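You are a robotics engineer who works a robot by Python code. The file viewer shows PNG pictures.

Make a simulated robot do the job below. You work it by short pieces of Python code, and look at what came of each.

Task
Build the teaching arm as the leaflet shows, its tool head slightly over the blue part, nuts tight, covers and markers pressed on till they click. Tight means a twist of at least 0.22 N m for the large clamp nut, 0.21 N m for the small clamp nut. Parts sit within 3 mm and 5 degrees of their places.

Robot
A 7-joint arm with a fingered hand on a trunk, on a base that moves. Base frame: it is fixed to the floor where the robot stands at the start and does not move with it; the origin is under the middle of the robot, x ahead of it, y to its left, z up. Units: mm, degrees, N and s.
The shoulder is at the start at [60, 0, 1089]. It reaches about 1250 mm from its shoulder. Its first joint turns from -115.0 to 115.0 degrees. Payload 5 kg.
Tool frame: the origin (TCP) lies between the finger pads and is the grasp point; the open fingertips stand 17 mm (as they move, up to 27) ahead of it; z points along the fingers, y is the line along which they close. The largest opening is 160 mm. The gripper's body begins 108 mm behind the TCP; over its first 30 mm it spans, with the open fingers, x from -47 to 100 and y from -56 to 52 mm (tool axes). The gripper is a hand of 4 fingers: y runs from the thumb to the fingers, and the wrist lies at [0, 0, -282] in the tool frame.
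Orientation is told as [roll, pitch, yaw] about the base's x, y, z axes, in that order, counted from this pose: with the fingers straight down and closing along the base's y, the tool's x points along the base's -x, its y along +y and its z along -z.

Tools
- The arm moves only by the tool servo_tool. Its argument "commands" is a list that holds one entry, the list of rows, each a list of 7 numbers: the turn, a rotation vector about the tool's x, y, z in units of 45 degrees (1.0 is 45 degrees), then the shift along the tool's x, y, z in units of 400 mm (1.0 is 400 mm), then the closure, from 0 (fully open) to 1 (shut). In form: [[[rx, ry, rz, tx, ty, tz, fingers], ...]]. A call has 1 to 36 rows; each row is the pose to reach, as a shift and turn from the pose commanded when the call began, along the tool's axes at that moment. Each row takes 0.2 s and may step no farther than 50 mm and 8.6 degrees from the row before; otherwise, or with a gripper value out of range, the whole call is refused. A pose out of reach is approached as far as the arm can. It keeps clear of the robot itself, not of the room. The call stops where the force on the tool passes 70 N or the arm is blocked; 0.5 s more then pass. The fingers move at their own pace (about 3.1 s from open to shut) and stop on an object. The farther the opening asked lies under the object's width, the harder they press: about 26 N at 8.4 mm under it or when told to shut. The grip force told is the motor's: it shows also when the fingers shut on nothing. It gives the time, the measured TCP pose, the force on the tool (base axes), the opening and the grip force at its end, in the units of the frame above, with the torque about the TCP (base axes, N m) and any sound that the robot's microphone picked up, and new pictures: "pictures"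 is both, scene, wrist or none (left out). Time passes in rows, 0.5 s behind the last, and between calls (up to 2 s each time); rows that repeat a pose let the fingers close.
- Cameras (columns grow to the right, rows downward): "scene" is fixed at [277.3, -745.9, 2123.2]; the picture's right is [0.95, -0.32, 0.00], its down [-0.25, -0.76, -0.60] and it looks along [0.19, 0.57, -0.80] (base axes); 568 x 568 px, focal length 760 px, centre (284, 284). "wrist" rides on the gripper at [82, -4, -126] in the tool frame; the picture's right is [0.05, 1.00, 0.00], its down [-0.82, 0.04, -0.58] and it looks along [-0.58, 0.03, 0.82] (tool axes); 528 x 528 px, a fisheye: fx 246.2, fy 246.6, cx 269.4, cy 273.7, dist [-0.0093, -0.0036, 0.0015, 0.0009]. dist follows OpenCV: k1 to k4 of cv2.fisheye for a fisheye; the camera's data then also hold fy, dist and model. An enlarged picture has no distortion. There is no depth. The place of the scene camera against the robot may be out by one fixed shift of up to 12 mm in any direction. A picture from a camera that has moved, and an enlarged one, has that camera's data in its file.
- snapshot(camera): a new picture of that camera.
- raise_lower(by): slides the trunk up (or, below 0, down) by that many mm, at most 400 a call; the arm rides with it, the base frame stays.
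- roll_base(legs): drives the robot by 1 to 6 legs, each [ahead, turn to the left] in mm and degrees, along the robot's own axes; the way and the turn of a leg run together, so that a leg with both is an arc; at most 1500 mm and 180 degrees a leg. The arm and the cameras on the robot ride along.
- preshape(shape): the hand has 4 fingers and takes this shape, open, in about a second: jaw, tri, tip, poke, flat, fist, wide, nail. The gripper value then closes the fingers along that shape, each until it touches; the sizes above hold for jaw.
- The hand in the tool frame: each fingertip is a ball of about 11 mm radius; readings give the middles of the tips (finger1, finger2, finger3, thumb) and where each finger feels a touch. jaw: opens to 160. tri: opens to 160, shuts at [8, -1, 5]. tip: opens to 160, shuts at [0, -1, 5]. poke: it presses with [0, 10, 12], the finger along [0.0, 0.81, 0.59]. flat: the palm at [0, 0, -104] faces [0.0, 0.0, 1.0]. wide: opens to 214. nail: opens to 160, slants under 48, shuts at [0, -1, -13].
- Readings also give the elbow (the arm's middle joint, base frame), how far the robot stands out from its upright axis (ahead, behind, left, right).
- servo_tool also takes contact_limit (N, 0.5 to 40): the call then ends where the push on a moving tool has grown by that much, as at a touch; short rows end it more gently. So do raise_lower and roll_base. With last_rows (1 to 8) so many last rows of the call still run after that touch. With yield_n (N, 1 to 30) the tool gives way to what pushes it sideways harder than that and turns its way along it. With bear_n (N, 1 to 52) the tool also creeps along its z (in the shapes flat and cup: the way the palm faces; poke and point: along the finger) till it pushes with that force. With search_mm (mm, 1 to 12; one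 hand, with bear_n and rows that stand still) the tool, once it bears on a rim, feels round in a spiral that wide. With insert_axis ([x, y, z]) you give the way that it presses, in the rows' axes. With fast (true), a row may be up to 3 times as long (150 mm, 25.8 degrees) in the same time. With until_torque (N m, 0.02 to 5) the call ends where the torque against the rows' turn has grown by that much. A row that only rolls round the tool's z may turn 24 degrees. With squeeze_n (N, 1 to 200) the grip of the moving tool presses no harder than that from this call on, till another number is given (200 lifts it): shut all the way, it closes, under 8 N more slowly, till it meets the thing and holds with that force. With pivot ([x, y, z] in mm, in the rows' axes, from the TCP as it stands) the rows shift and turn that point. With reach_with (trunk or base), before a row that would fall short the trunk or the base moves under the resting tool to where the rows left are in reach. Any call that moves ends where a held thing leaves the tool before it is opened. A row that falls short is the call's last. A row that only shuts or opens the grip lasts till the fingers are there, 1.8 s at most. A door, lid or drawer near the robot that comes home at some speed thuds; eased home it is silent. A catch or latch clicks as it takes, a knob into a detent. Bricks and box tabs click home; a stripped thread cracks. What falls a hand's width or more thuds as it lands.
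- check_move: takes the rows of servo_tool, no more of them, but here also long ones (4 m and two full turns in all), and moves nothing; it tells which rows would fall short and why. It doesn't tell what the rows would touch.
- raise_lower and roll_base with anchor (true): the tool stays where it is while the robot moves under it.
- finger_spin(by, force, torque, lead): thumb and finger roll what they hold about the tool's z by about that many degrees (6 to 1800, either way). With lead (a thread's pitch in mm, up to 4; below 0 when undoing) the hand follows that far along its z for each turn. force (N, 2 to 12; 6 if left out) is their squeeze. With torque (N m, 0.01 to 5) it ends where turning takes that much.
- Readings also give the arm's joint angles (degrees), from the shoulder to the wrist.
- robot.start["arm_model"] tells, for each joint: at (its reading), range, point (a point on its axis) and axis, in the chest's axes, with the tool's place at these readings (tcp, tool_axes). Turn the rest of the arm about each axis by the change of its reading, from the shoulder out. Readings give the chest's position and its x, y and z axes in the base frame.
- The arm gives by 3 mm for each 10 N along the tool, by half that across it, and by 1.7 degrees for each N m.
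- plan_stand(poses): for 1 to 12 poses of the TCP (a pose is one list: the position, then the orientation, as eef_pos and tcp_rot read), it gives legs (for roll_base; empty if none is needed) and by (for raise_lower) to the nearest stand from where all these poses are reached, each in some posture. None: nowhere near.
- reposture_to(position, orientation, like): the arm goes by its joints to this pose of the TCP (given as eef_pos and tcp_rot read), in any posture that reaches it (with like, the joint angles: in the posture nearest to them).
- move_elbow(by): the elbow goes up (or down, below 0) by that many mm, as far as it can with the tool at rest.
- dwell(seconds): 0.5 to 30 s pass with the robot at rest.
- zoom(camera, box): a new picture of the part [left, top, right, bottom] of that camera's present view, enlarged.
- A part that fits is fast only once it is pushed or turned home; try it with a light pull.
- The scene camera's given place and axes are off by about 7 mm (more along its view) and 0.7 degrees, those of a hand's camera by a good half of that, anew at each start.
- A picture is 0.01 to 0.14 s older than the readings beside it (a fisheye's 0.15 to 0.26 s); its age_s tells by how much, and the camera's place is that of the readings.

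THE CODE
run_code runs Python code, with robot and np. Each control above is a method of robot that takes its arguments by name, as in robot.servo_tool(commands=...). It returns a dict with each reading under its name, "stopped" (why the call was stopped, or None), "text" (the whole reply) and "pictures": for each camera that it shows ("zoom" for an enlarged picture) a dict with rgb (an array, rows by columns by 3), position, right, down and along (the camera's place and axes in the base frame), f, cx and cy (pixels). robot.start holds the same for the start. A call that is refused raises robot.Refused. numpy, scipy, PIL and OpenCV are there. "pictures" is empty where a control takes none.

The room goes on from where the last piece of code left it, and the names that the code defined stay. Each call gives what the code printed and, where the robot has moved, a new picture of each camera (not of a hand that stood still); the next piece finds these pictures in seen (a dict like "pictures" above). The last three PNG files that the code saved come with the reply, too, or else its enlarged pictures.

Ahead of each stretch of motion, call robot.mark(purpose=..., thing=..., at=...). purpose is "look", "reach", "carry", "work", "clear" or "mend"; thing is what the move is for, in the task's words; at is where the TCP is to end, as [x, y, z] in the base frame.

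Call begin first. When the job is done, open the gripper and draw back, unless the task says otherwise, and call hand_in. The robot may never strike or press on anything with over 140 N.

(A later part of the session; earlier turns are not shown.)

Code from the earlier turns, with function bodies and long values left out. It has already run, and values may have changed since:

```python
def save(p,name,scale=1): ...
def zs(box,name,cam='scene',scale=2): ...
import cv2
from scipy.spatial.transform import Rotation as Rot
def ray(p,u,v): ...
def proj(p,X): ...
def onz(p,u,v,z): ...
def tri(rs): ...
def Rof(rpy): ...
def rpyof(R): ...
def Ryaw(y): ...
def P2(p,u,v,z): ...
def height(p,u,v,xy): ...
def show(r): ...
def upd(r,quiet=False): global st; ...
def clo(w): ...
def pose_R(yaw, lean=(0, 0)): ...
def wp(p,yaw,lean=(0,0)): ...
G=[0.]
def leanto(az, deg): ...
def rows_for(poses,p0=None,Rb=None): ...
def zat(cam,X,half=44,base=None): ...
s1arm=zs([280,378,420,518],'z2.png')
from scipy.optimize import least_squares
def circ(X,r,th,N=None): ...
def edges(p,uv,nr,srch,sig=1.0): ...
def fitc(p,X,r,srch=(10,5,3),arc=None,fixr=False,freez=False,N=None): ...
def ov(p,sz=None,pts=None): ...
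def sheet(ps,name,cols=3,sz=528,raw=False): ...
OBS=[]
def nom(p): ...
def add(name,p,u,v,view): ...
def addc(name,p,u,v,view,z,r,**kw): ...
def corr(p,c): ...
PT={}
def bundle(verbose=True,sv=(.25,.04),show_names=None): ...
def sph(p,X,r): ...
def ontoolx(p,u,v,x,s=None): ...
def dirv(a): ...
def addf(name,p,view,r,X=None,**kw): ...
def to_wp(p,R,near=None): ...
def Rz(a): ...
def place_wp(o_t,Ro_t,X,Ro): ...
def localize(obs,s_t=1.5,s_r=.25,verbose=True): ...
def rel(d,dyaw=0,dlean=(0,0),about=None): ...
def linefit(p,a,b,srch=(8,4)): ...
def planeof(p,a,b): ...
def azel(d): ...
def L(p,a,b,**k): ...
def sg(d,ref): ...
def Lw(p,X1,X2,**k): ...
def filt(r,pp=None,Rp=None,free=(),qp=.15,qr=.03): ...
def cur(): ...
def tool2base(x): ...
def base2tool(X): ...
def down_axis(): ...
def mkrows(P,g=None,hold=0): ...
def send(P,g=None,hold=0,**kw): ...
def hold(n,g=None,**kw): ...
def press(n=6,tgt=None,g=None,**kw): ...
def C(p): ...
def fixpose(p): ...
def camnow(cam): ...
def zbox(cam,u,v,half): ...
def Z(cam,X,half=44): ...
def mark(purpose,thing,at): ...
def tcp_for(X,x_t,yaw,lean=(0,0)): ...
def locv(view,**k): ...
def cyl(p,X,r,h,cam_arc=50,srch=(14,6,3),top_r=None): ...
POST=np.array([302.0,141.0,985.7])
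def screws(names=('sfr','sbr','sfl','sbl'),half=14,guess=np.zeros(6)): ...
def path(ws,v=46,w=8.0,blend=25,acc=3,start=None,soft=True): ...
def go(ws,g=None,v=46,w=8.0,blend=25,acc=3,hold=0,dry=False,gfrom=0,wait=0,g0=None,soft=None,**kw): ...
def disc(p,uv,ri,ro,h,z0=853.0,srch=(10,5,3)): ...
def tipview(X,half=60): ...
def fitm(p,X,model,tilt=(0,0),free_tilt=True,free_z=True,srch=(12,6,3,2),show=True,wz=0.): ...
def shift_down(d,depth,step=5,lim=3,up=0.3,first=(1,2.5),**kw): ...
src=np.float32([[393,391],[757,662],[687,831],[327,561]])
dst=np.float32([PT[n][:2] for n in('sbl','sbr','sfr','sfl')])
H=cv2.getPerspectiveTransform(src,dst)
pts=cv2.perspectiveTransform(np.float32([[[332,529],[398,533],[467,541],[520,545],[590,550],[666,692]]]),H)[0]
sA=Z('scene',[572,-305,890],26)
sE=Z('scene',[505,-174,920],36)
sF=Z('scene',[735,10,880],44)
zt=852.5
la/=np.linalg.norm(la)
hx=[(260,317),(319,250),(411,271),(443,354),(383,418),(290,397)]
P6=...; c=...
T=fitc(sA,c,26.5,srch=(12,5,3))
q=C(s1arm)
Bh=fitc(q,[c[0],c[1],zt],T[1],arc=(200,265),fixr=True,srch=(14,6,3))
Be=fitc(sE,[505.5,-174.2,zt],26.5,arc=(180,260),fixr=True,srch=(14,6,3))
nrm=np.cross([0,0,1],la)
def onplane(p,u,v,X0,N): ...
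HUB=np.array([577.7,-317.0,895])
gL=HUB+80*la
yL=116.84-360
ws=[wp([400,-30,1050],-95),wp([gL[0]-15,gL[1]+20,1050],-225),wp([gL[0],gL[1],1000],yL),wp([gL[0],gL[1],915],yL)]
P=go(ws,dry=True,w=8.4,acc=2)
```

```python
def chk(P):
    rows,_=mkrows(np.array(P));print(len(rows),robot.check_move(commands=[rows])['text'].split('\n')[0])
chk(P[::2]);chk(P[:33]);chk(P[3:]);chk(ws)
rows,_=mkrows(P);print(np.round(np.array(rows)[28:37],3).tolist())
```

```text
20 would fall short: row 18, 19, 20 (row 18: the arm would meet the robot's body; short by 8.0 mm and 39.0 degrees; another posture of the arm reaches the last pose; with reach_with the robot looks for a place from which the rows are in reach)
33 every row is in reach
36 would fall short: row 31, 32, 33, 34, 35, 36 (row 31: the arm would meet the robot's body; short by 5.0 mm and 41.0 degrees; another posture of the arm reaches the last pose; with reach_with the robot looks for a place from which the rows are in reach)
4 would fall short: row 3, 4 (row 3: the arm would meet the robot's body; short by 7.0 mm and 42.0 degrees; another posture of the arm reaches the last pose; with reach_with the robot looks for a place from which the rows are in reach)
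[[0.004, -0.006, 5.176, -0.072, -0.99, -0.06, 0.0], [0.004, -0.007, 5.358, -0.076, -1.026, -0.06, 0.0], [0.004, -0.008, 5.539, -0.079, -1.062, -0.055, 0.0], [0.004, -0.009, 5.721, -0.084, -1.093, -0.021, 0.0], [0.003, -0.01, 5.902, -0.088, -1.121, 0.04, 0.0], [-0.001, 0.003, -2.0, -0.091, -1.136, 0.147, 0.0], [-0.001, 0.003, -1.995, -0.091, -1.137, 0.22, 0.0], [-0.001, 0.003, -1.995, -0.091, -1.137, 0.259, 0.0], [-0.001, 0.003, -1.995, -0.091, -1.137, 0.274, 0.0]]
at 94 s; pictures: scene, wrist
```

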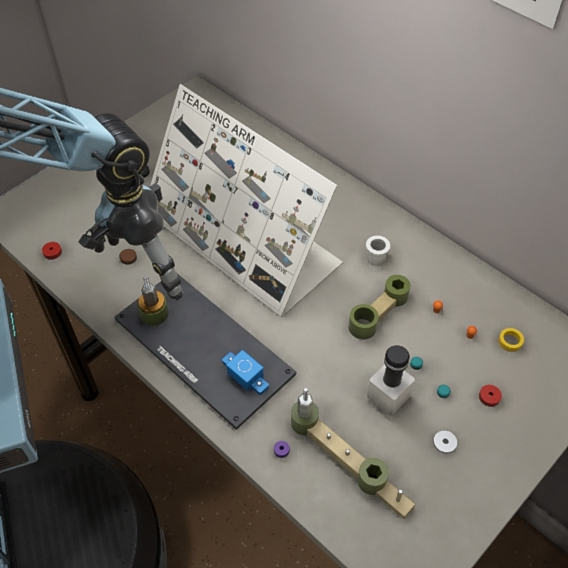

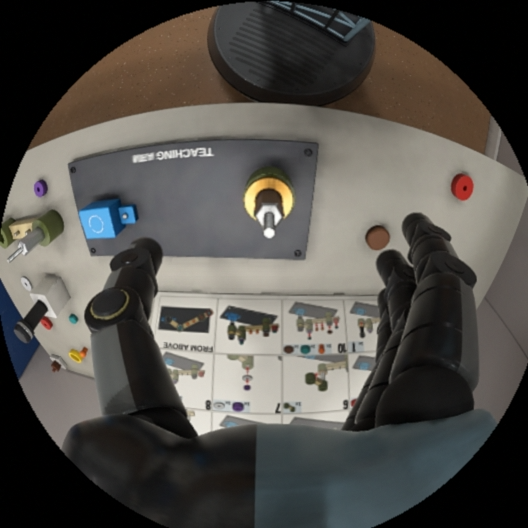

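```python
def rows_for(poses,p0=None,Rb=None):
    out=[];prev=np.zeros(3)
    for p,R,g in poses:
        rv=Rot.from_matrix(Rb.T@R).as_rotvec(degrees=True);n=np.linalg.norm(rv)
        if n>5:
            alt=rv*(n-360)/n
            if np.linalg.norm(alt-prev)<np.linalg.norm(rv-prev): rv=alt
        prev=rv;t=Rb.T@(np.array(p,float)-p0)/400
        out.append([*map(float,rv/45),*map(float,t),float(g)])
    return out
ws=[wp([410,-45,1035],-100),wp([gL[0]-8,gL[1]+12,1025],-222),wp([gL[0],gL[1],965],yL)]
P=path(ws,w=8.5,acc=2);print(len(P));chk(P[:36]);print(P[-10:,:4])
if len(P)<=36:
    r=send(P,clo(52))
    pH=Z('wrist',HUB,40);pBm=Z('wrist',gL,70);sheet([pH,pBm],'z1.png',cols=2,sz=700)
```

```text
37
36 every row is in reach
[[ 511.7 -200.2 1026.8 -200.4]
 [ 520.1 -213.  1026.1 -208.7]
 [ 528.3 -225.5 1024.5 -217. ]
 [ 534.4 -234.8 1014.  -225.2]
 [ 537.9 -240.1  992.4 -233.5]
 [ 540.  -243.2  977.1 -238.9]
 [ 541.1 -244.8  968.9 -241.8]
 [ 541.5 -245.4  965.9 -242.9]
 [ 541.6 -245.6  965.1 -243.1]
 [ 541.6 -245.6  965.  -243.2]]
at 94 s; pictures: scene, wrist
```

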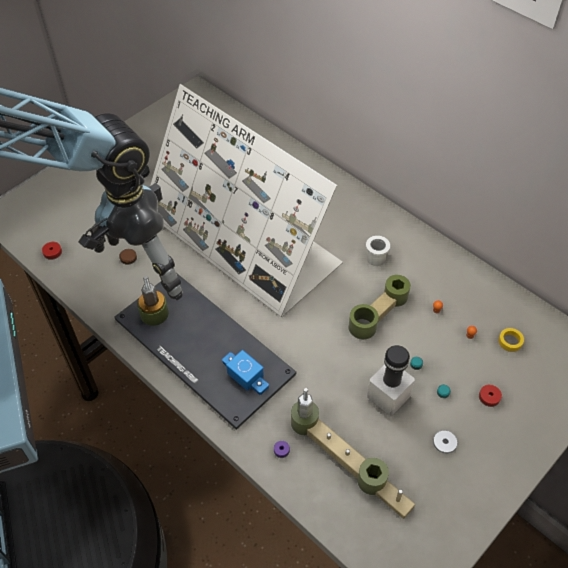

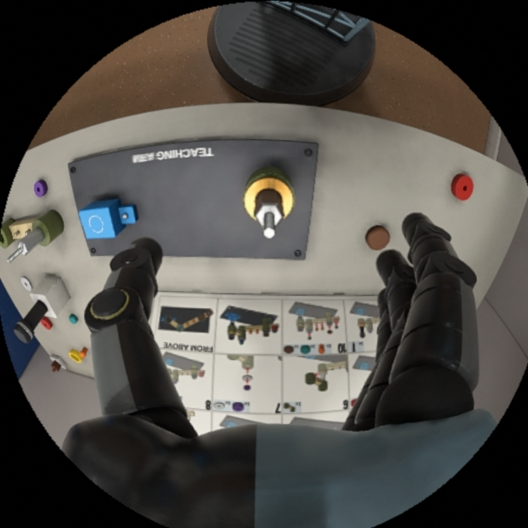

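```python
r=send(np.delete(P,-2,0),clo(52))
pH=Z('wrist',HUB,40);pBm=Z('wrist',gL,70);sheet([pH,pBm],'z1.png',cols=2,sz=700)
```

```text
t 101.8 pos [541.7, -245.2, 965.2] rot [0.0, 0.2, 117.3] F [0.5, -0.2, -0.1] T [0.01, 0.0, -0.01] w 52.7 gf 0.0 stopped None
    fingertips: [[30.3, 36.7, 6.4], [0.2, 36.3, 5.6], [-30.0, 36.5, 6.1], [0.9, -38.9, 4.1]]
    joint angles: [-3.8, 32.5, -34.9, 101.3, 22.5, 53.3, 112.6]
    joints allow a turn about the tool's z of: [90.0, -280.0]
   est [ 541.65 -245.38  965.12] innov [0.12 0.42 0.2 ] [-0.18 -0.09  0.46]
at 102 s; pictures: scene, wrist, z1.png
```

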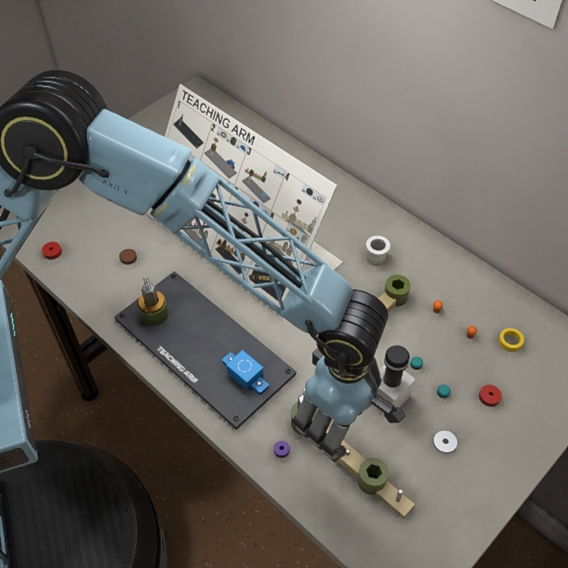

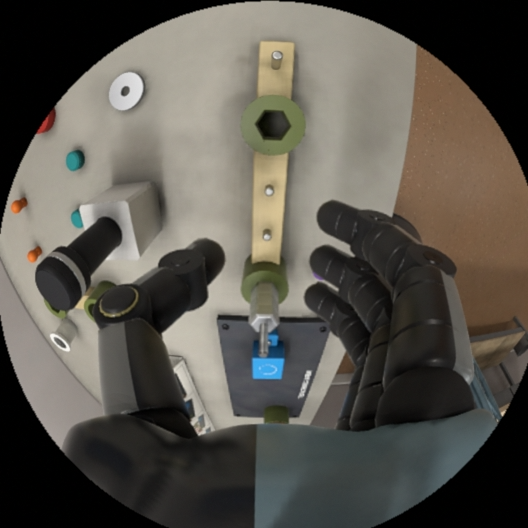

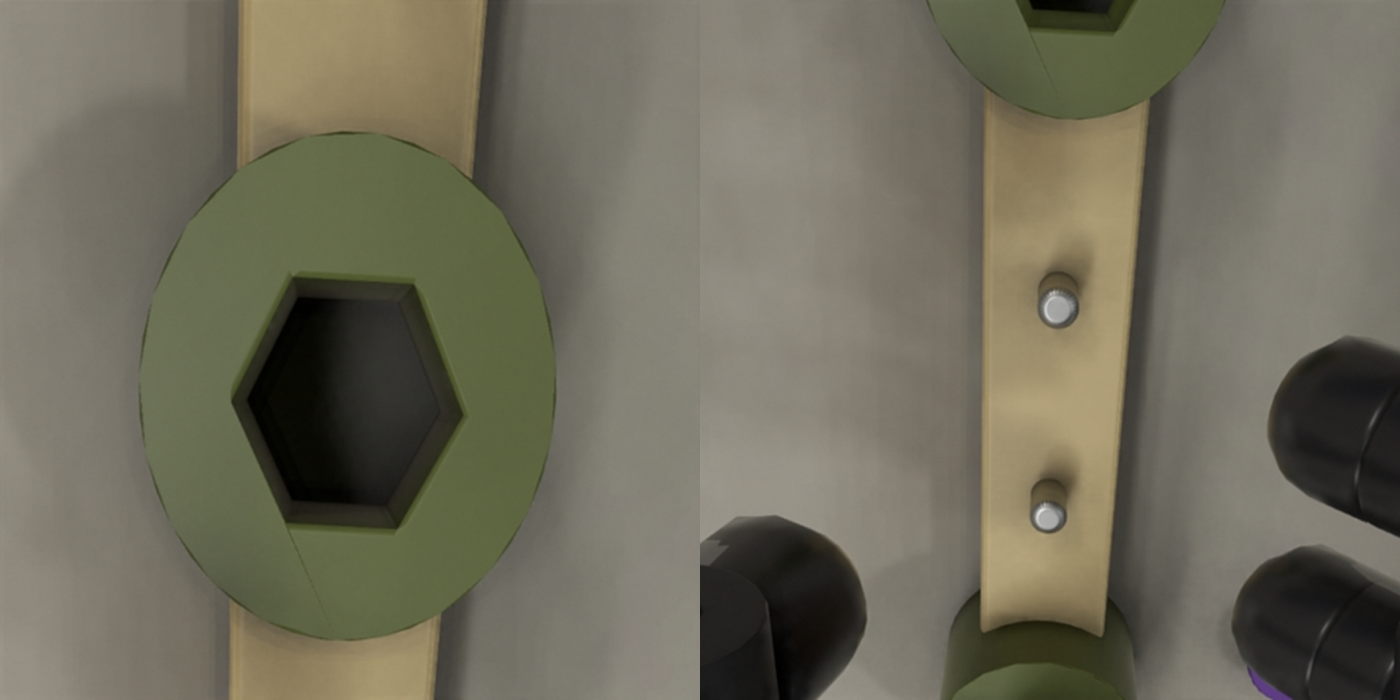

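```python
T8={n:Z('wrist',PT[n],h) for n,h in dict(mp1=12,mp2=12,cwpin=14,stud2=14,washer=26,teal=18,sfr=10,sbr=10,blue2=18).items()}
for n,r_ in dict(mp1=2.6,mp2=2.6,cwpin=2.6,stud2=3.2).items(): addf(n,T8[n],'W8',r_,srch=(14,6,3),fixr=False)
addf('washer',T8['washer'],'W8',5.6);addf('blue2',T8['blue2'],'W8',12.4,srch=(12,5,3))
addf('hub',pH,'W8',24.9,X=HUB);addf('hub',C(sA),'S',24.9,X=HUB,srch=(6,3))
sheet(list(T8.values()),'z1.png')
```

```text
mp1 W8 [ 551.5 -264.7  887.7] 2.49 1.0
mp2 W8 [ 531.7 -225.6  887.7] 2.5 1.0
cwpin W8 [ 603.3 -366.5  905.4] 2.65 0.6
stud2 W8 [ 505.9 -175.1  975.8] 3.95 0.68
washer W8 [ 729.7 -293.1  858.2] 5.72 0.91
blue2 W8 [432.6 -50.9 898.5] 11.58 1.0
hub W8 [ 577.6 -316.6  895. ] 24.86 0.91
hub S [ 577.7 -316.8  895. ] 24.87 0.91
at 102 s; pictures: z1.png
```

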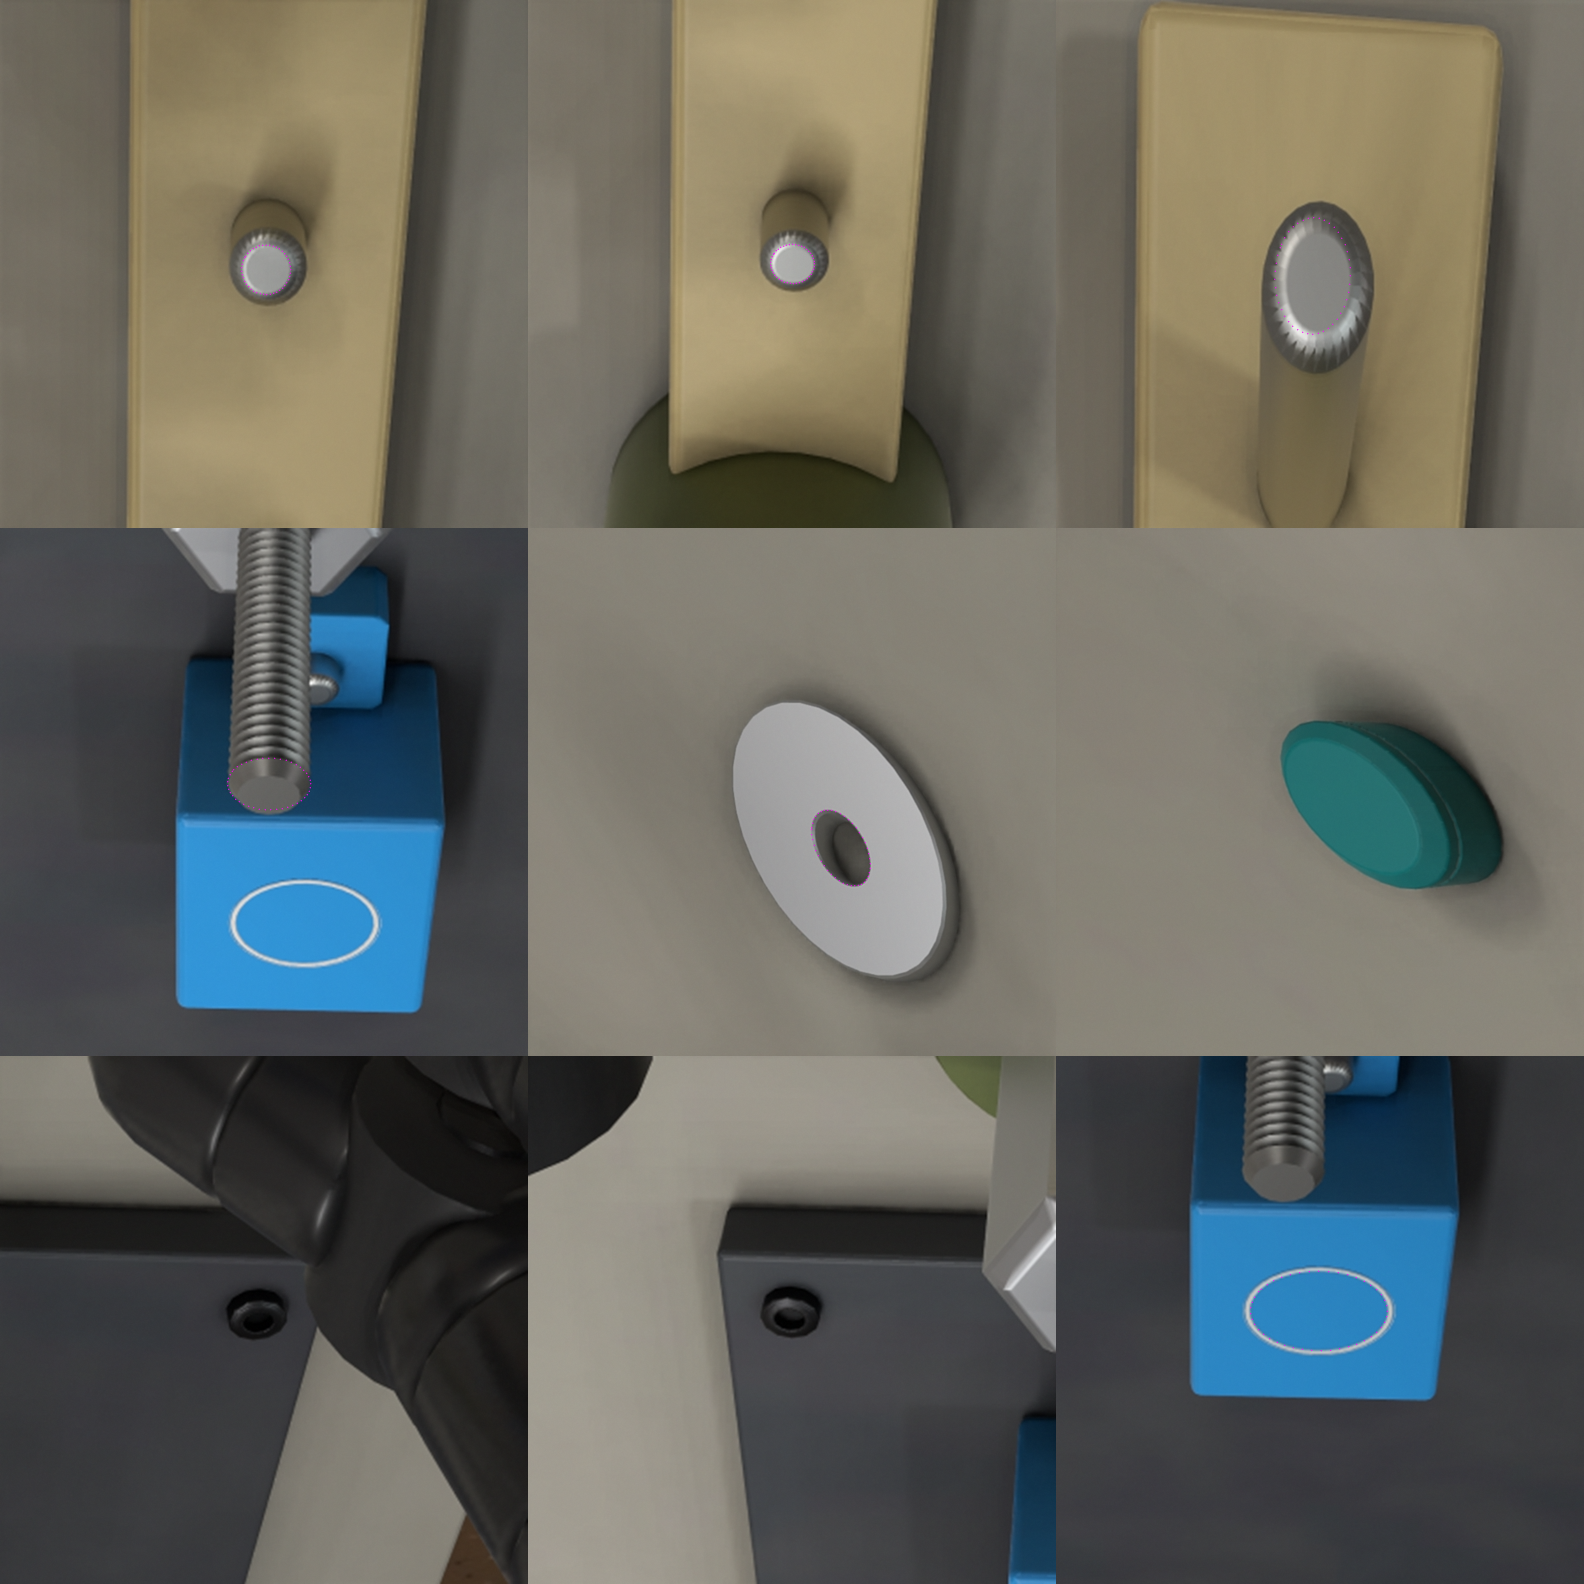

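```python
OBS[:]=[o for o in OBS if not(o[0]=='stud2' and o[2]=='W8')]
add('stud2',T8['stud2'],269,266,'W8');add('sfr',T8['sfr'],258,262,'W8');add('sbr',T8['sbr'],263,260,'W8')
bundle(sv=(1.2,.2),verbose=False,show_names=['hub','mp1','mp2','cwpin','stud2','stud1','washer'])
gL=np.array([577.6,-316.7,0])+80*la;gL[2]=872
nl=np.cross([0,0,1],la)
r=go([wp(gL+1*nl*-1,yL)],v=25)
r=hold(2,1.0,squeeze_n=28)
def linkpose(guess=None):
    """pins, stud and hub of the held long link, seen by the wrist camera"""
    return {n:Z('wrist',X,h) for n,(X,h) in dict(hub=(guess['hub'],50),mp1=(guess['mp1'],20),mp2=(guess['mp2'],20),cwpin=(guess['cwpin'],20)).items()}
T9=linkpose(PT);sheet(list(T9.values()),'z1.png',cols=2)
```

```text
w [ 1.29  1.27 -0.45  0.01 -0.18  0.32] sd [0.89 0.83 0.89 0.08 0.1  0.11]
s [-2.22 14.85  3.74  0.03  0.07  0.5 ] sd [2.44 2.38 2.39 0.09 0.1  0.09]
rms 0.62 [('sbl', 'W4', 1.5), ('purple', 'W0', 1.5), ('sbl', 'W5', 1.4), ('sfr', 'W4', 1.2)]
cwpin [ 603.  -366.2  904.6] [0.9 0.8 1. ]
hub [ 577.4 -316.3  894.6] [0.9 0.8 1.1]
mp1 [ 551.3 -264.5  887.6] [0.8 0.7 0.9]
mp2 [ 531.4 -225.5  887.6] [0.8 0.7 0.9]
stud1 [301.9 141.8 985.6] [0.8 1.  0.9]
stud2 [ 505.1 -174.   975.9] [0.7 0.7 0.8]
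washer [ 729.1 -292.5  858.3] [1.  1.  0.9]
t 103.5 pos [543.1, -246.1, 871.9] rot [0.0, 0.1, 116.6] F [0.3, 0.3, 0.6] T [-0.02, -0.03, 0.0] w 52.7 gf 0.2 stopped None
    fingertips: [[30.3, 36.7, 6.4], [0.2, 36.3, 5.6], [-30.0, 36.5, 6.1], [0.9, -38.9, 4.1]]
    joint angles: [-1.0, 39.1, -31.1, 103.7, 27.5, 44.9, 109.3]
    joints allow a turn about the tool's z of: [90.0, -250.0]
   est [ 542.66 -245.36  871.96] innov [ 0.73 -1.23 -0.1 ] [-0.09 -0.04 -0.24]
t 105.3 pos [544.0, -244.1, 872.0] rot [0.0, 0.1, 116.6] F [0.3, -0.4, 1.0] T [-0.02, 0.07, -0.01] w 25.6 gf 26.2 stopped None
    mean force: [-0.01, -0.33, 0.0]
    fingertips: [[30.2, 23.0, 6.1], [0.4, 23.7, 6.3], [-30.1, 22.6, 6.0], [-0.4, -25.2, 4.6]]
    touch: [[29.9, 15.2, 5.8], [0.3, 14.5, 6.1], [-30.4, 14.1, 5.8], [-0.3, -15.3, 4.2]]
    joint angles: [-1.1, 39.1, -31.2, 103.7, 27.4, 44.9, 109.4]
    joints allow a turn about the tool's z of: [90.0, -250.0]
at 105 s; pictures: scene, wrist, z1.png
```

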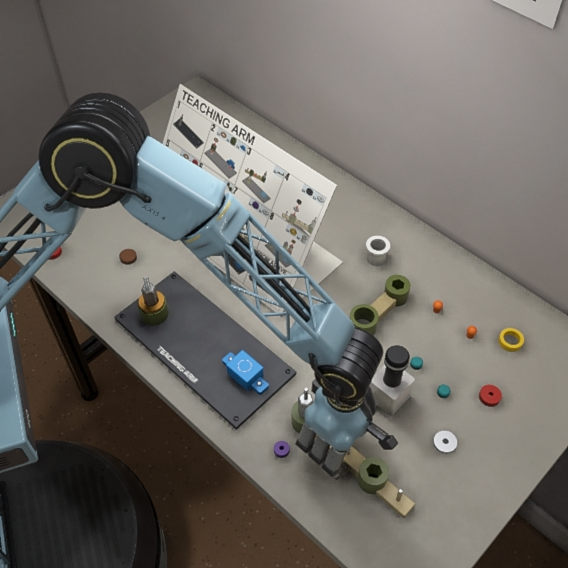

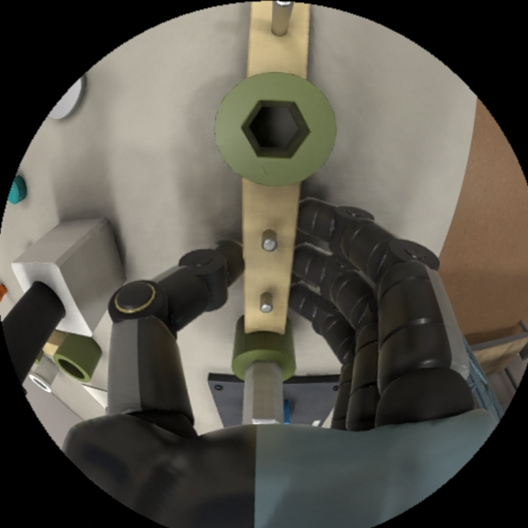

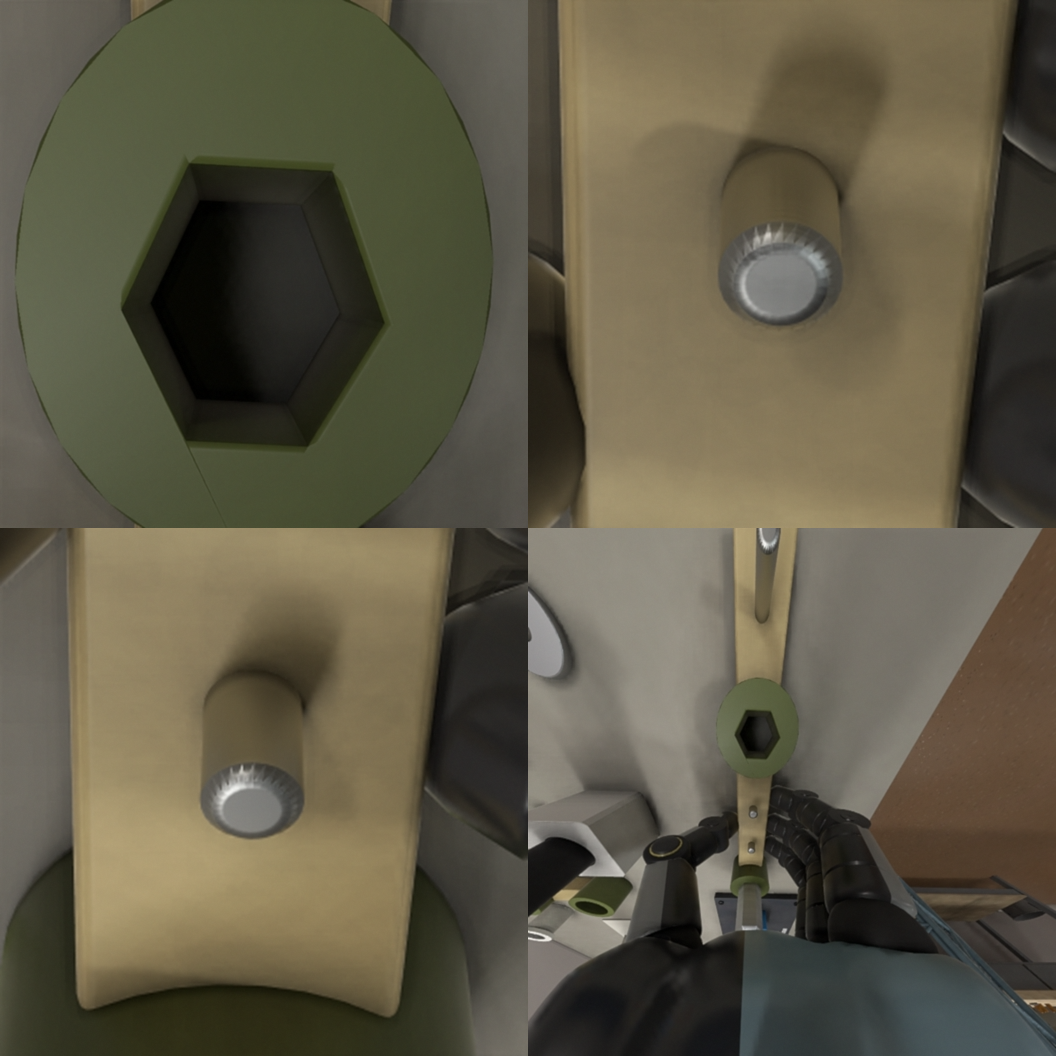

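```python
def fith(p,X,R,ang,srch=(10,5,2),fixR=False,sides=range(6),span=.32):
    x=np.array([X[0],X[1],R,ang],float);z=X[2];t=np.linspace(-span,span,14)
    def pts(x):
        out=[];nr=[]
        for k in sides:
            a=np.array([x[0],x[1],z])+x[2]*dirv(x[3]+60*k);b=np.array([x[0],x[1],z])+x[2]*dirv(x[3]+60*k+60)
            uv=proj(p,(a+b)/2+(b-a)*t[:,None]);d=uv[-1]-uv[0];d/=np.linalg.norm(d);out.append(uv);nr.append(np.tile([d[1],-d[0]],(len(t),1)))
        return np.vstack(out),np.vstack(nr)
    for sr in srch:
        uv,nr=pts(x);E,g,ok=edges(p,uv,nr,sr)
        o=least_squares(lambda q:np.r_[((pts(q)[0]-E)*nr).sum(1)[ok],(q[2]-R)*(1e3 if fixR else 1e-3)],x,loss='cauchy',f_scale=max(.5,sr/5));x=o.x
    p.setdefault('_ov',[]).append((np.repeat(pts(x)[0],2,0),None));qual=np.mean(np.abs(o.fun)<1)
    with np.printoptions(precision=2): print('  hex',x,'z',round(z,1),'q',round(qual,2))
    return np.array([x[0],x[1],z]),x[2],x[3]
q=T9['hub']
Ht=fith(q,onz(q,254,316,894.6),14.3,26.8);Hb=fith(q,onz(q,247,308,852.5),14.2,26.8,srch=(6,3,2))
m1=fitc(T9['mp1'],onz(T9['mp1'],251,282,887.6),2.5,srch=(6,3));m2=fitc(T9['mp2'],onz(T9['mp2'],252,279,887.6),2.5,srch=(6,3));print(m1,m2,azel(m2[0]-Ht[0]*[1,1,0]-[0,0,887.6]))
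hubT_t=base2tool(Ht[0]);hubB_t=base2tool(Hb[0]);mp2_t=base2tool(m2[0]);mp1_t=base2tool(m1[0]);print(hubT_t,hubB_t,mp1_t,mp2_t)
linkang=azel((m2[0]-Ht[0])*[1,1,0])[0];c0=cur();yT=c0[3]+(-32.72-linkang)%360;print(c0,yT)
save(ov(q),'z1.png')
e=tcp_for([POST[0],POST[1],963],hubB_t,yT,c0[4:]*0);print(e)
ws=[c0+[0,0,150,0,0,0],wp([470,-90,1045],-150),e+[0,0,62,0,0,0],e]
P=go(ws,dry=True,w=8.4);print(P[::3,:4])
```

```text
hex [ 577.77 -315.58   14.05   26.87] z 894.6 q 1.0
  hex [ 577.97 -315.49   14.04   26.94] z 852.5 q 0.98
(array([ 551.3, -263.1,  887.6]), np.float64(2.466056272328264), np.float64(0.8083333333333333)) (array([ 531. , -223.5,  887.6]), np.float64(2.3458100120423353), np.float64(0.7916666666666666)) (116.92, 0.0)
[ 78.5   0.3 -22.6] [78.5  0.1 19.5] [ 19.8   0.3 -15.6] [-24.8   0.6 -15.7]
[ 542.7 -245.4  872.  -243.2   -0.    -0. ] -32.865473588677446
[367.9  98.3 982.5 -32.9  -0.   -0. ]
34 every row is in reach
[[ 542.7 -245.4  887.1 -243.2]
 [ 541.7 -243.3 1008.1 -242. ]
 [ 522.5 -202.2 1028.4 -217.3]
 [ 503.1 -160.7 1034.5 -192.4]
 [ 483.7 -119.3 1040.7 -167.6]
 [ 463.6  -78.2 1044.9 -142.7]
 [ 441.9  -38.2 1044.9 -117.8]
 [ 420.2    1.8 1044.8  -92.9]
 [ 398.5   41.8 1044.6  -68. ]
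 [ 376.8   81.9 1044.4  -43.1]
 [ 367.9   98.3  990.1  -32.9]
 [ 367.9   98.3  982.5  -32.9]]
at 105 s; pictures: scene, wrist, z1.png
```

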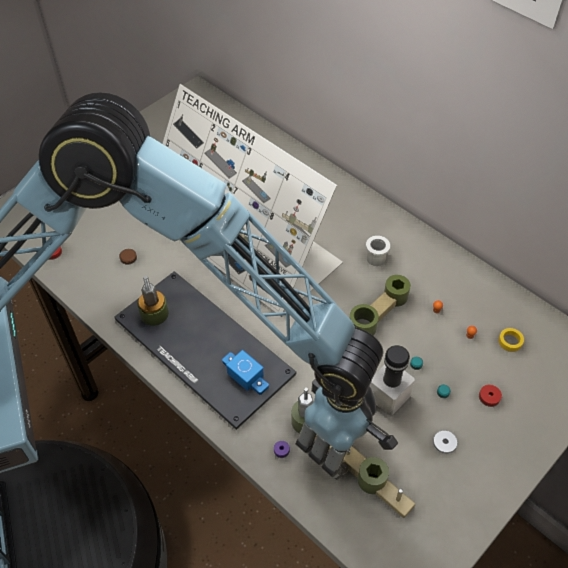

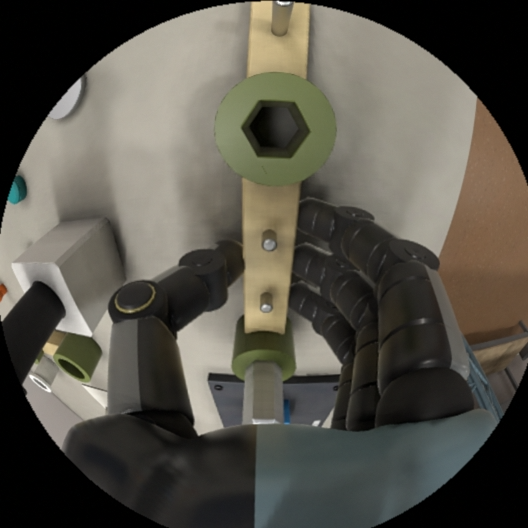

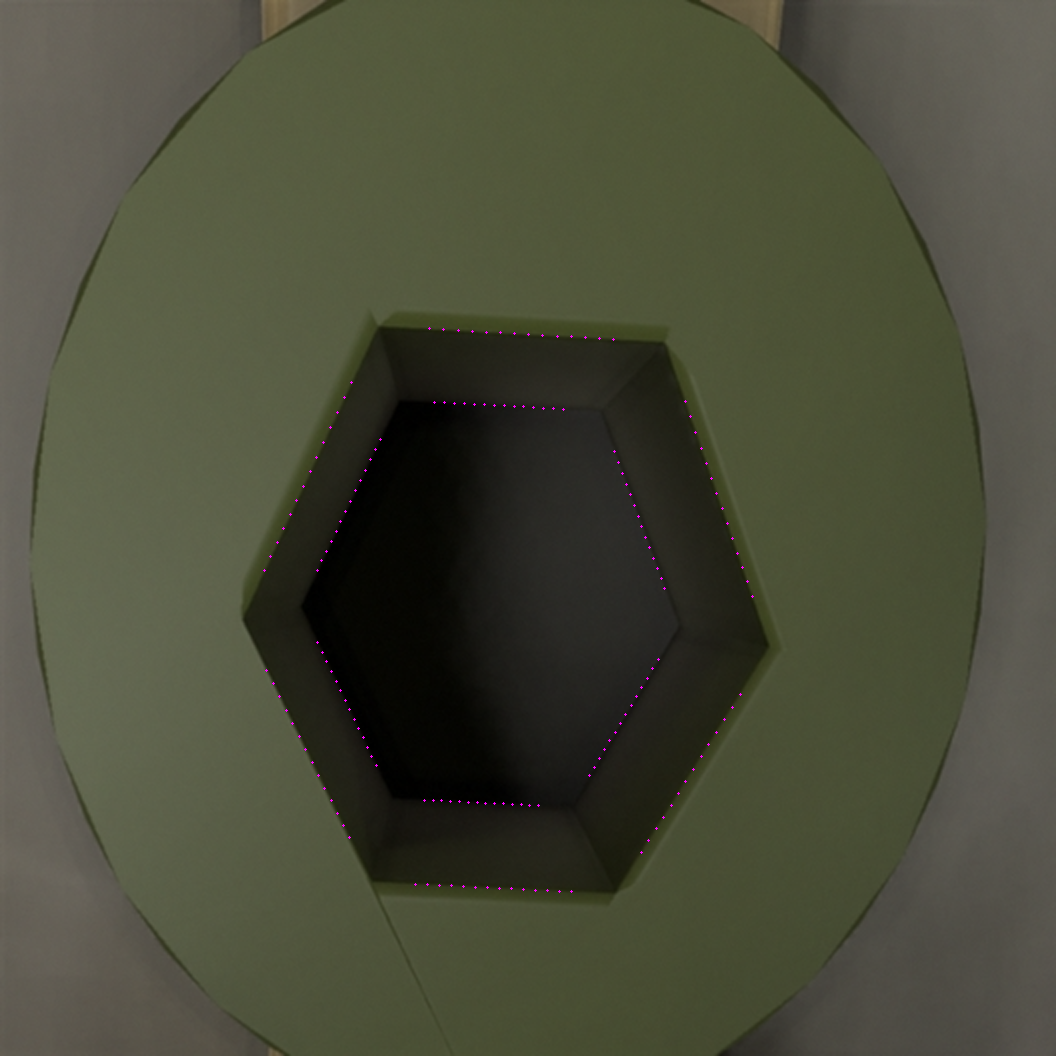

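```python
mark('carry','long link',[e[0],e[1],931])
ws=[c0+[0,0,175,0,0,0],wp([470,-90,1060],-150),e+[0,0,65,0,0,0],e]
r=go(ws,w=8.4,acc=3)
q=Z('wrist',tool2base(hubB_t),44);pq=q
zz=lambda t: tool2base(t)[2]
Ht=fith(q,tool2base(hubT_t),14.05,-62.7,srch=(14,6,2));Hb=fith(q,tool2base(hubB_t),14.04,-62.7,srch=(10,4,2))
p2=Z('scene',[302,141,975],30)
sheet([q,p2],'z1.png',cols=2,sz=800)
```

```text
t 112.5 pos [367.7, 98.9, 983.5] rot [0.0, 0.1, -33.2] F [1.4, -0.5, -2.7] T [0.01, 0.0, -0.01] w 25.7 gf 25.8 stopped None
    fingertips: [[30.0, 21.4, 6.4], [0.1, 22.0, 6.0], [-30.1, 22.6, 6.0], [-0.4, -25.2, 4.6]]
    touch: [[29.5, 14.1, 5.9], [-0.2, 14.2, 6.1], [-30.6, 14.9, 6.3], [0.0, -14.0, 4.1]]
    joint angles: [-12.8, 7.3, -0.4, 130.6, 0.2, 42.2, -44.3]
    joints allow a turn about the tool's z of: [220.0, -130.0]
   est [367.79  98.66 983.08] innov [-0.2   0.56  1.  ] [ 0.05  0.08 -0.33]
  hex [302.09 141.8   14.09 -62.84] z 1005.7 q 1.0
  hex [301.56 141.32  14.12 -62.76] z 963.6 q 1.0
at 113 s; pictures: scene, wrist, z1.png
```

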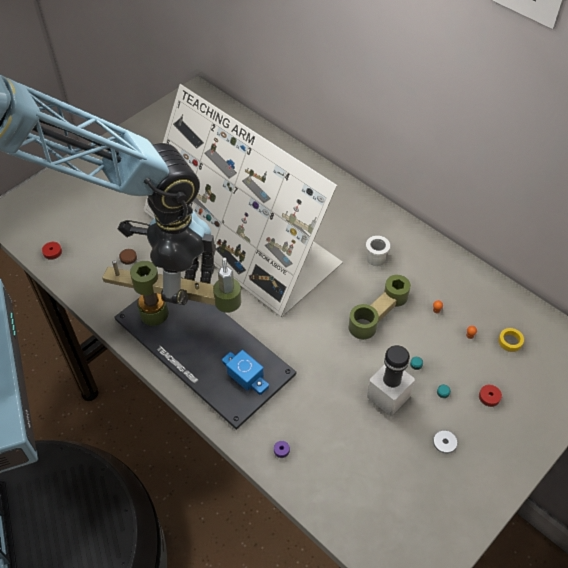

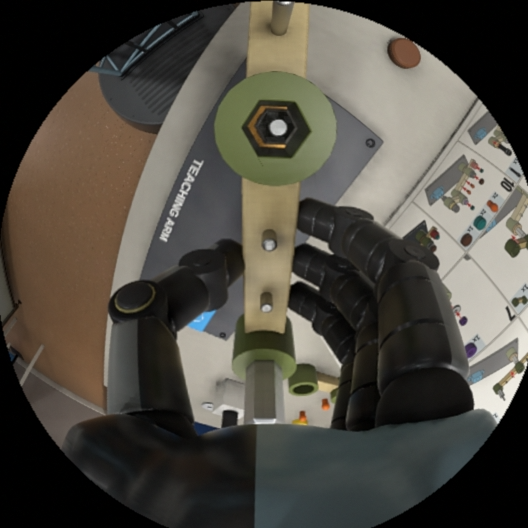

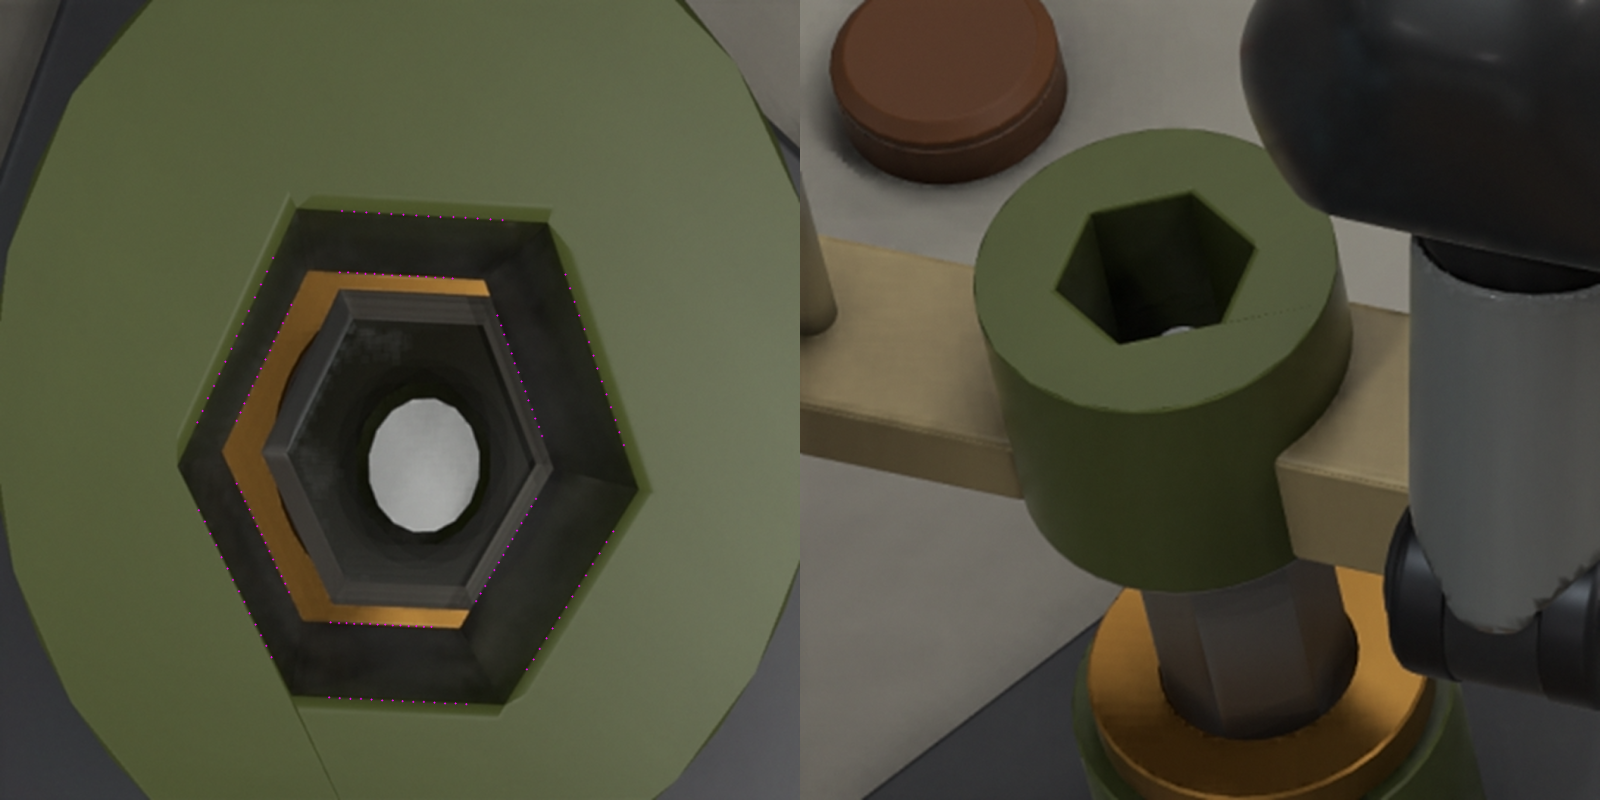

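```python
S_=fitc(q,onz(q,424*.66,465*.66,985.7),4.1,srch=(6,3));print(S_)
Hp=fith(q,onz(q,412*.66,459*.66,952),11.7,-62.7,srch=(5,3,2))
Hp2=fith(q,Hp[0]-[0,0,2],13.7,-62.7,srch=(4,2),sides=[3,4,5,0],fixR=True)
az0=-122.7;Rg=fitc(q,[*Hp[0][:2],911],14.2,arc=(az0-50,az0-10,az0+10,az0+50),fixr=True,srch=(6,3));print(Rg)
save(ov(q),'z1.png')
```

```text
(array([302.7, 143.3, 985.7]), np.float64(4.0158030560408156), np.float64(1.0))
  hex [302.81 143.26  11.41 -62.49] z 952.0 q 1.0
  hex [302.5  143.07  13.7  -62.52] z 950.0 q 0.68
(array([302.6, 142.6, 911. ]), 14.2, np.float64(0.8666666666666667))
at 113 s; pictures: z1.png
```

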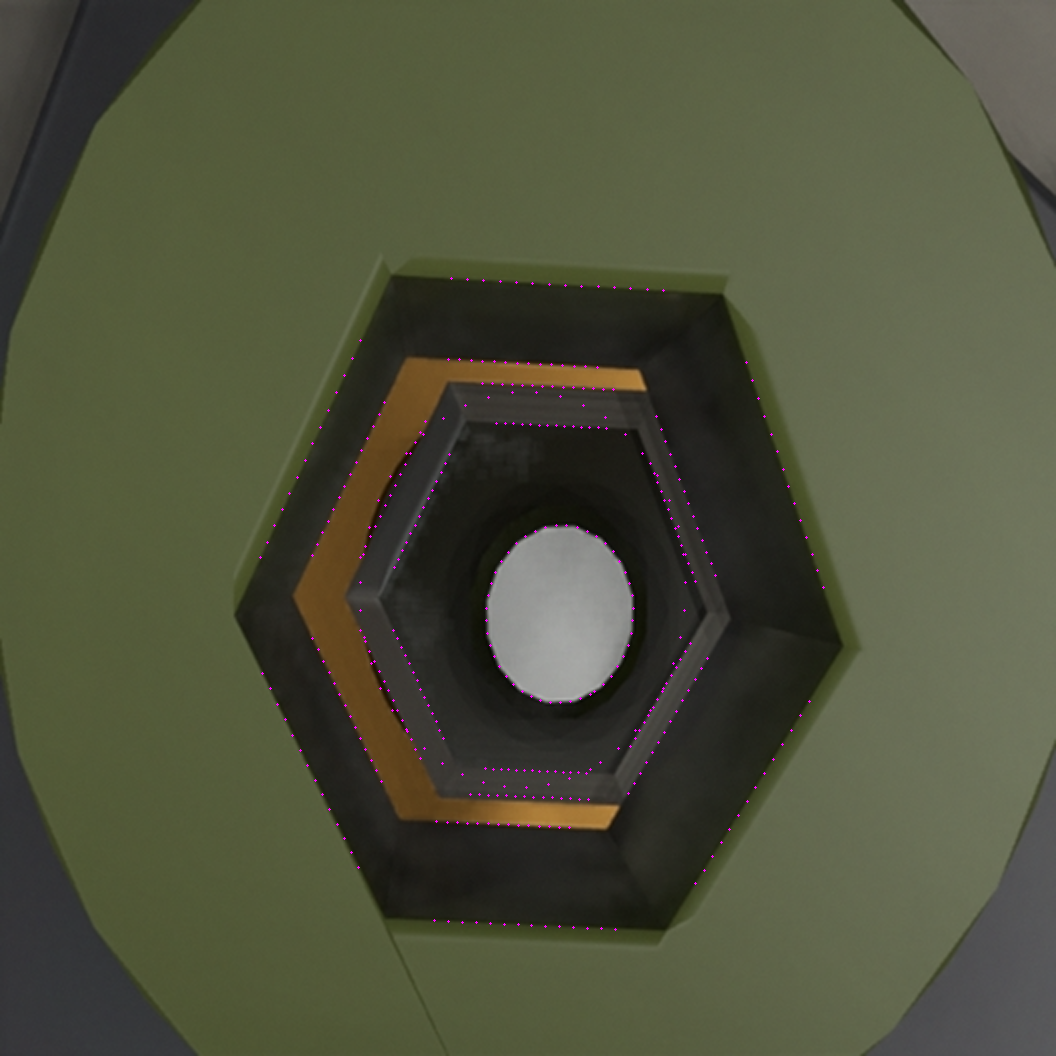

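```python
hubT_t=base2tool(Ht[0]);hubB_t=base2tool(Hb[0])
r=go([rel([1.2,1.95,-8.5],.3,(.65,-.72),about=Hb[0])],v=5,acc=1)
def hubcheck(zs_=985.7,zh=952,rs=4.05,ang=-62.7,half=44):
    q=Z('wrist',tool2base(hubB_t),half)
    Ht=fith(q,tool2base(hubT_t),14.09,ang,srch=(8,4,2));Hb=fith(q,tool2base(hubB_t),14.1,ang,srch=(6,3,2))
    S_=fitc(q,[*Hb[0][:2],zs_],rs,srch=(22,10,4,2));Hp=fith(q,[*S_[0][:2],zh],11.4,ang,srch=(5,3,2))
    with np.printoptions(precision=2): print('stud',S_,'offset',S_[0][:2]-Hb[0][:2],Hp[0][:2]-Hb[0][:2],'top-bottom',Ht[0][:2]-Hb[0][:2],'angle',round(Hp[2]-Hb[2],2))
    save(ov(q),'z1.png');return Ht,Hb,S_,Hp
Ht,Hb,S_,Hp=hubcheck()
```

```text
t 113.7 pos [370.6, 100.7, 975.2] rot [1.1, -0.2, -32.6] F [-0.5, -0.5, -3.0] T [0.02, 0.04, 0.01] w 25.7 gf 25.6 stopped None
    fingertips: [[30.0, 21.4, 6.4], [0.1, 22.0, 6.0], [-30.1, 22.6, 6.0], [-0.4, -25.2, 4.6]]
    touch: [[29.8, 14.1, 6.5], [-0.5, 14.3, 5.7], [-30.2, 15.1, 6.6], [-0.4, -14.7, 3.8]]
    joint angles: [-12.5, 7.9, -0.2, 131.2, 1.1, 40.1, -45.6]
    joints allow a turn about the tool's z of: [280.0, -130.0]
   est [369.58 100.72 975.03] innov [ 1.64 -0.04  0.27] [ 0.15 -0.07  0.08]
  hex [303.34 143.21  14.08 -62.54] z 997.3 q 1.0
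  hex [303.36 143.24  14.1  -62.68] z 955.2 q 0.96
  hex [301.81 142.55  11.43 -62.97] z 952 q 0.95
stud (array([301.87, 142.67, 985.7 ]), np.float64(3.999313412775009), np.float64(1.0)) offset [-1.49 -0.58] [-1.55 -0.69] top-bottom [-0.02 -0.03] angle -0.29
at 114 s; pictures: scene, wrist, z1.png
```

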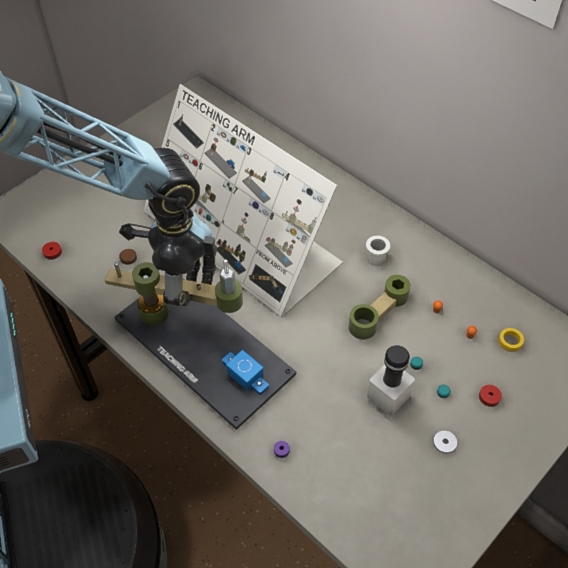

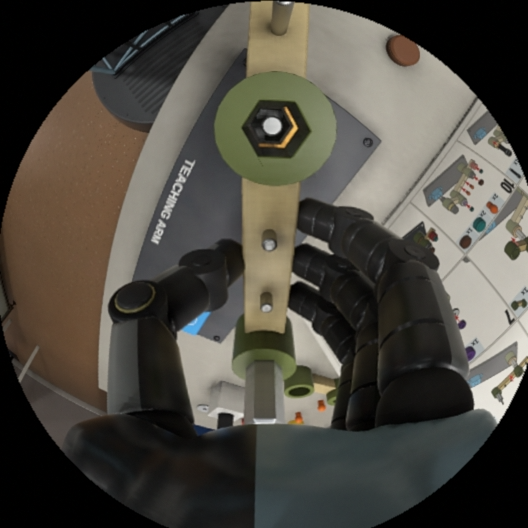

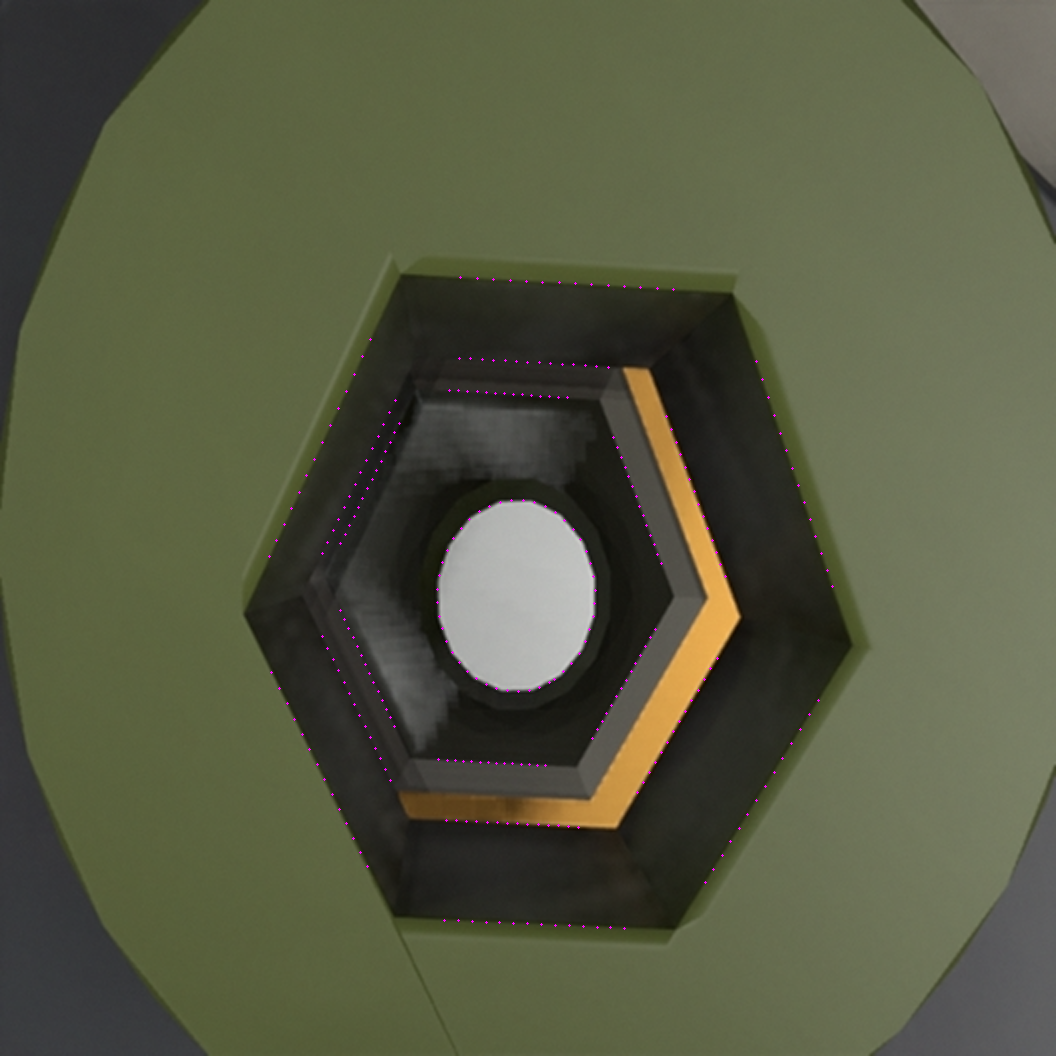

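```python
upd(robot.dwell(seconds=.5))
Ht,Hb,S_,Hp=hubcheck()
```

```text
t 114.2 pos [370.4, 100.5, 975.4] rot [1.1, -0.2, -32.6] F [0.8, 0.1, -2.9] T [0.02, 0.02, 0.02] w 25.7 gf 26.1 stopped None
    mean force: [0.04, 0.31, -3.16]
    fingertips: [[30.0, 21.4, 6.4], [0.1, 22.0, 6.0], [-30.1, 22.6, 6.0], [-0.4, -25.2, 4.6]]
    touch: [[29.9, 13.7, 6.3], [0.0, 13.5, 5.5], [-29.9, 14.2, 5.5], [-0.1, -14.4, 3.9]]
    joint angles: [-12.5, 7.9, -0.2, 131.2, 1.1, 40.1, -45.6]
  hex [303.34 143.21  14.08 -62.57] z 997.3 q 1.0
  hex [303.39 143.26  14.08 -62.39] z 955.2 q 0.88
  hex [301.59 141.99  11.45 -62.61] z 952 q 1.0
stud (array([301.62, 142.07, 985.7 ]), np.float64(4.021634686728329), np.float64(1.0)) offset [-1.77 -1.2 ] [-1.8  -1.27] top-bottom [-0.05 -0.05] angle -0.22
at 114 s; pictures: scene, wrist, z1.png
```

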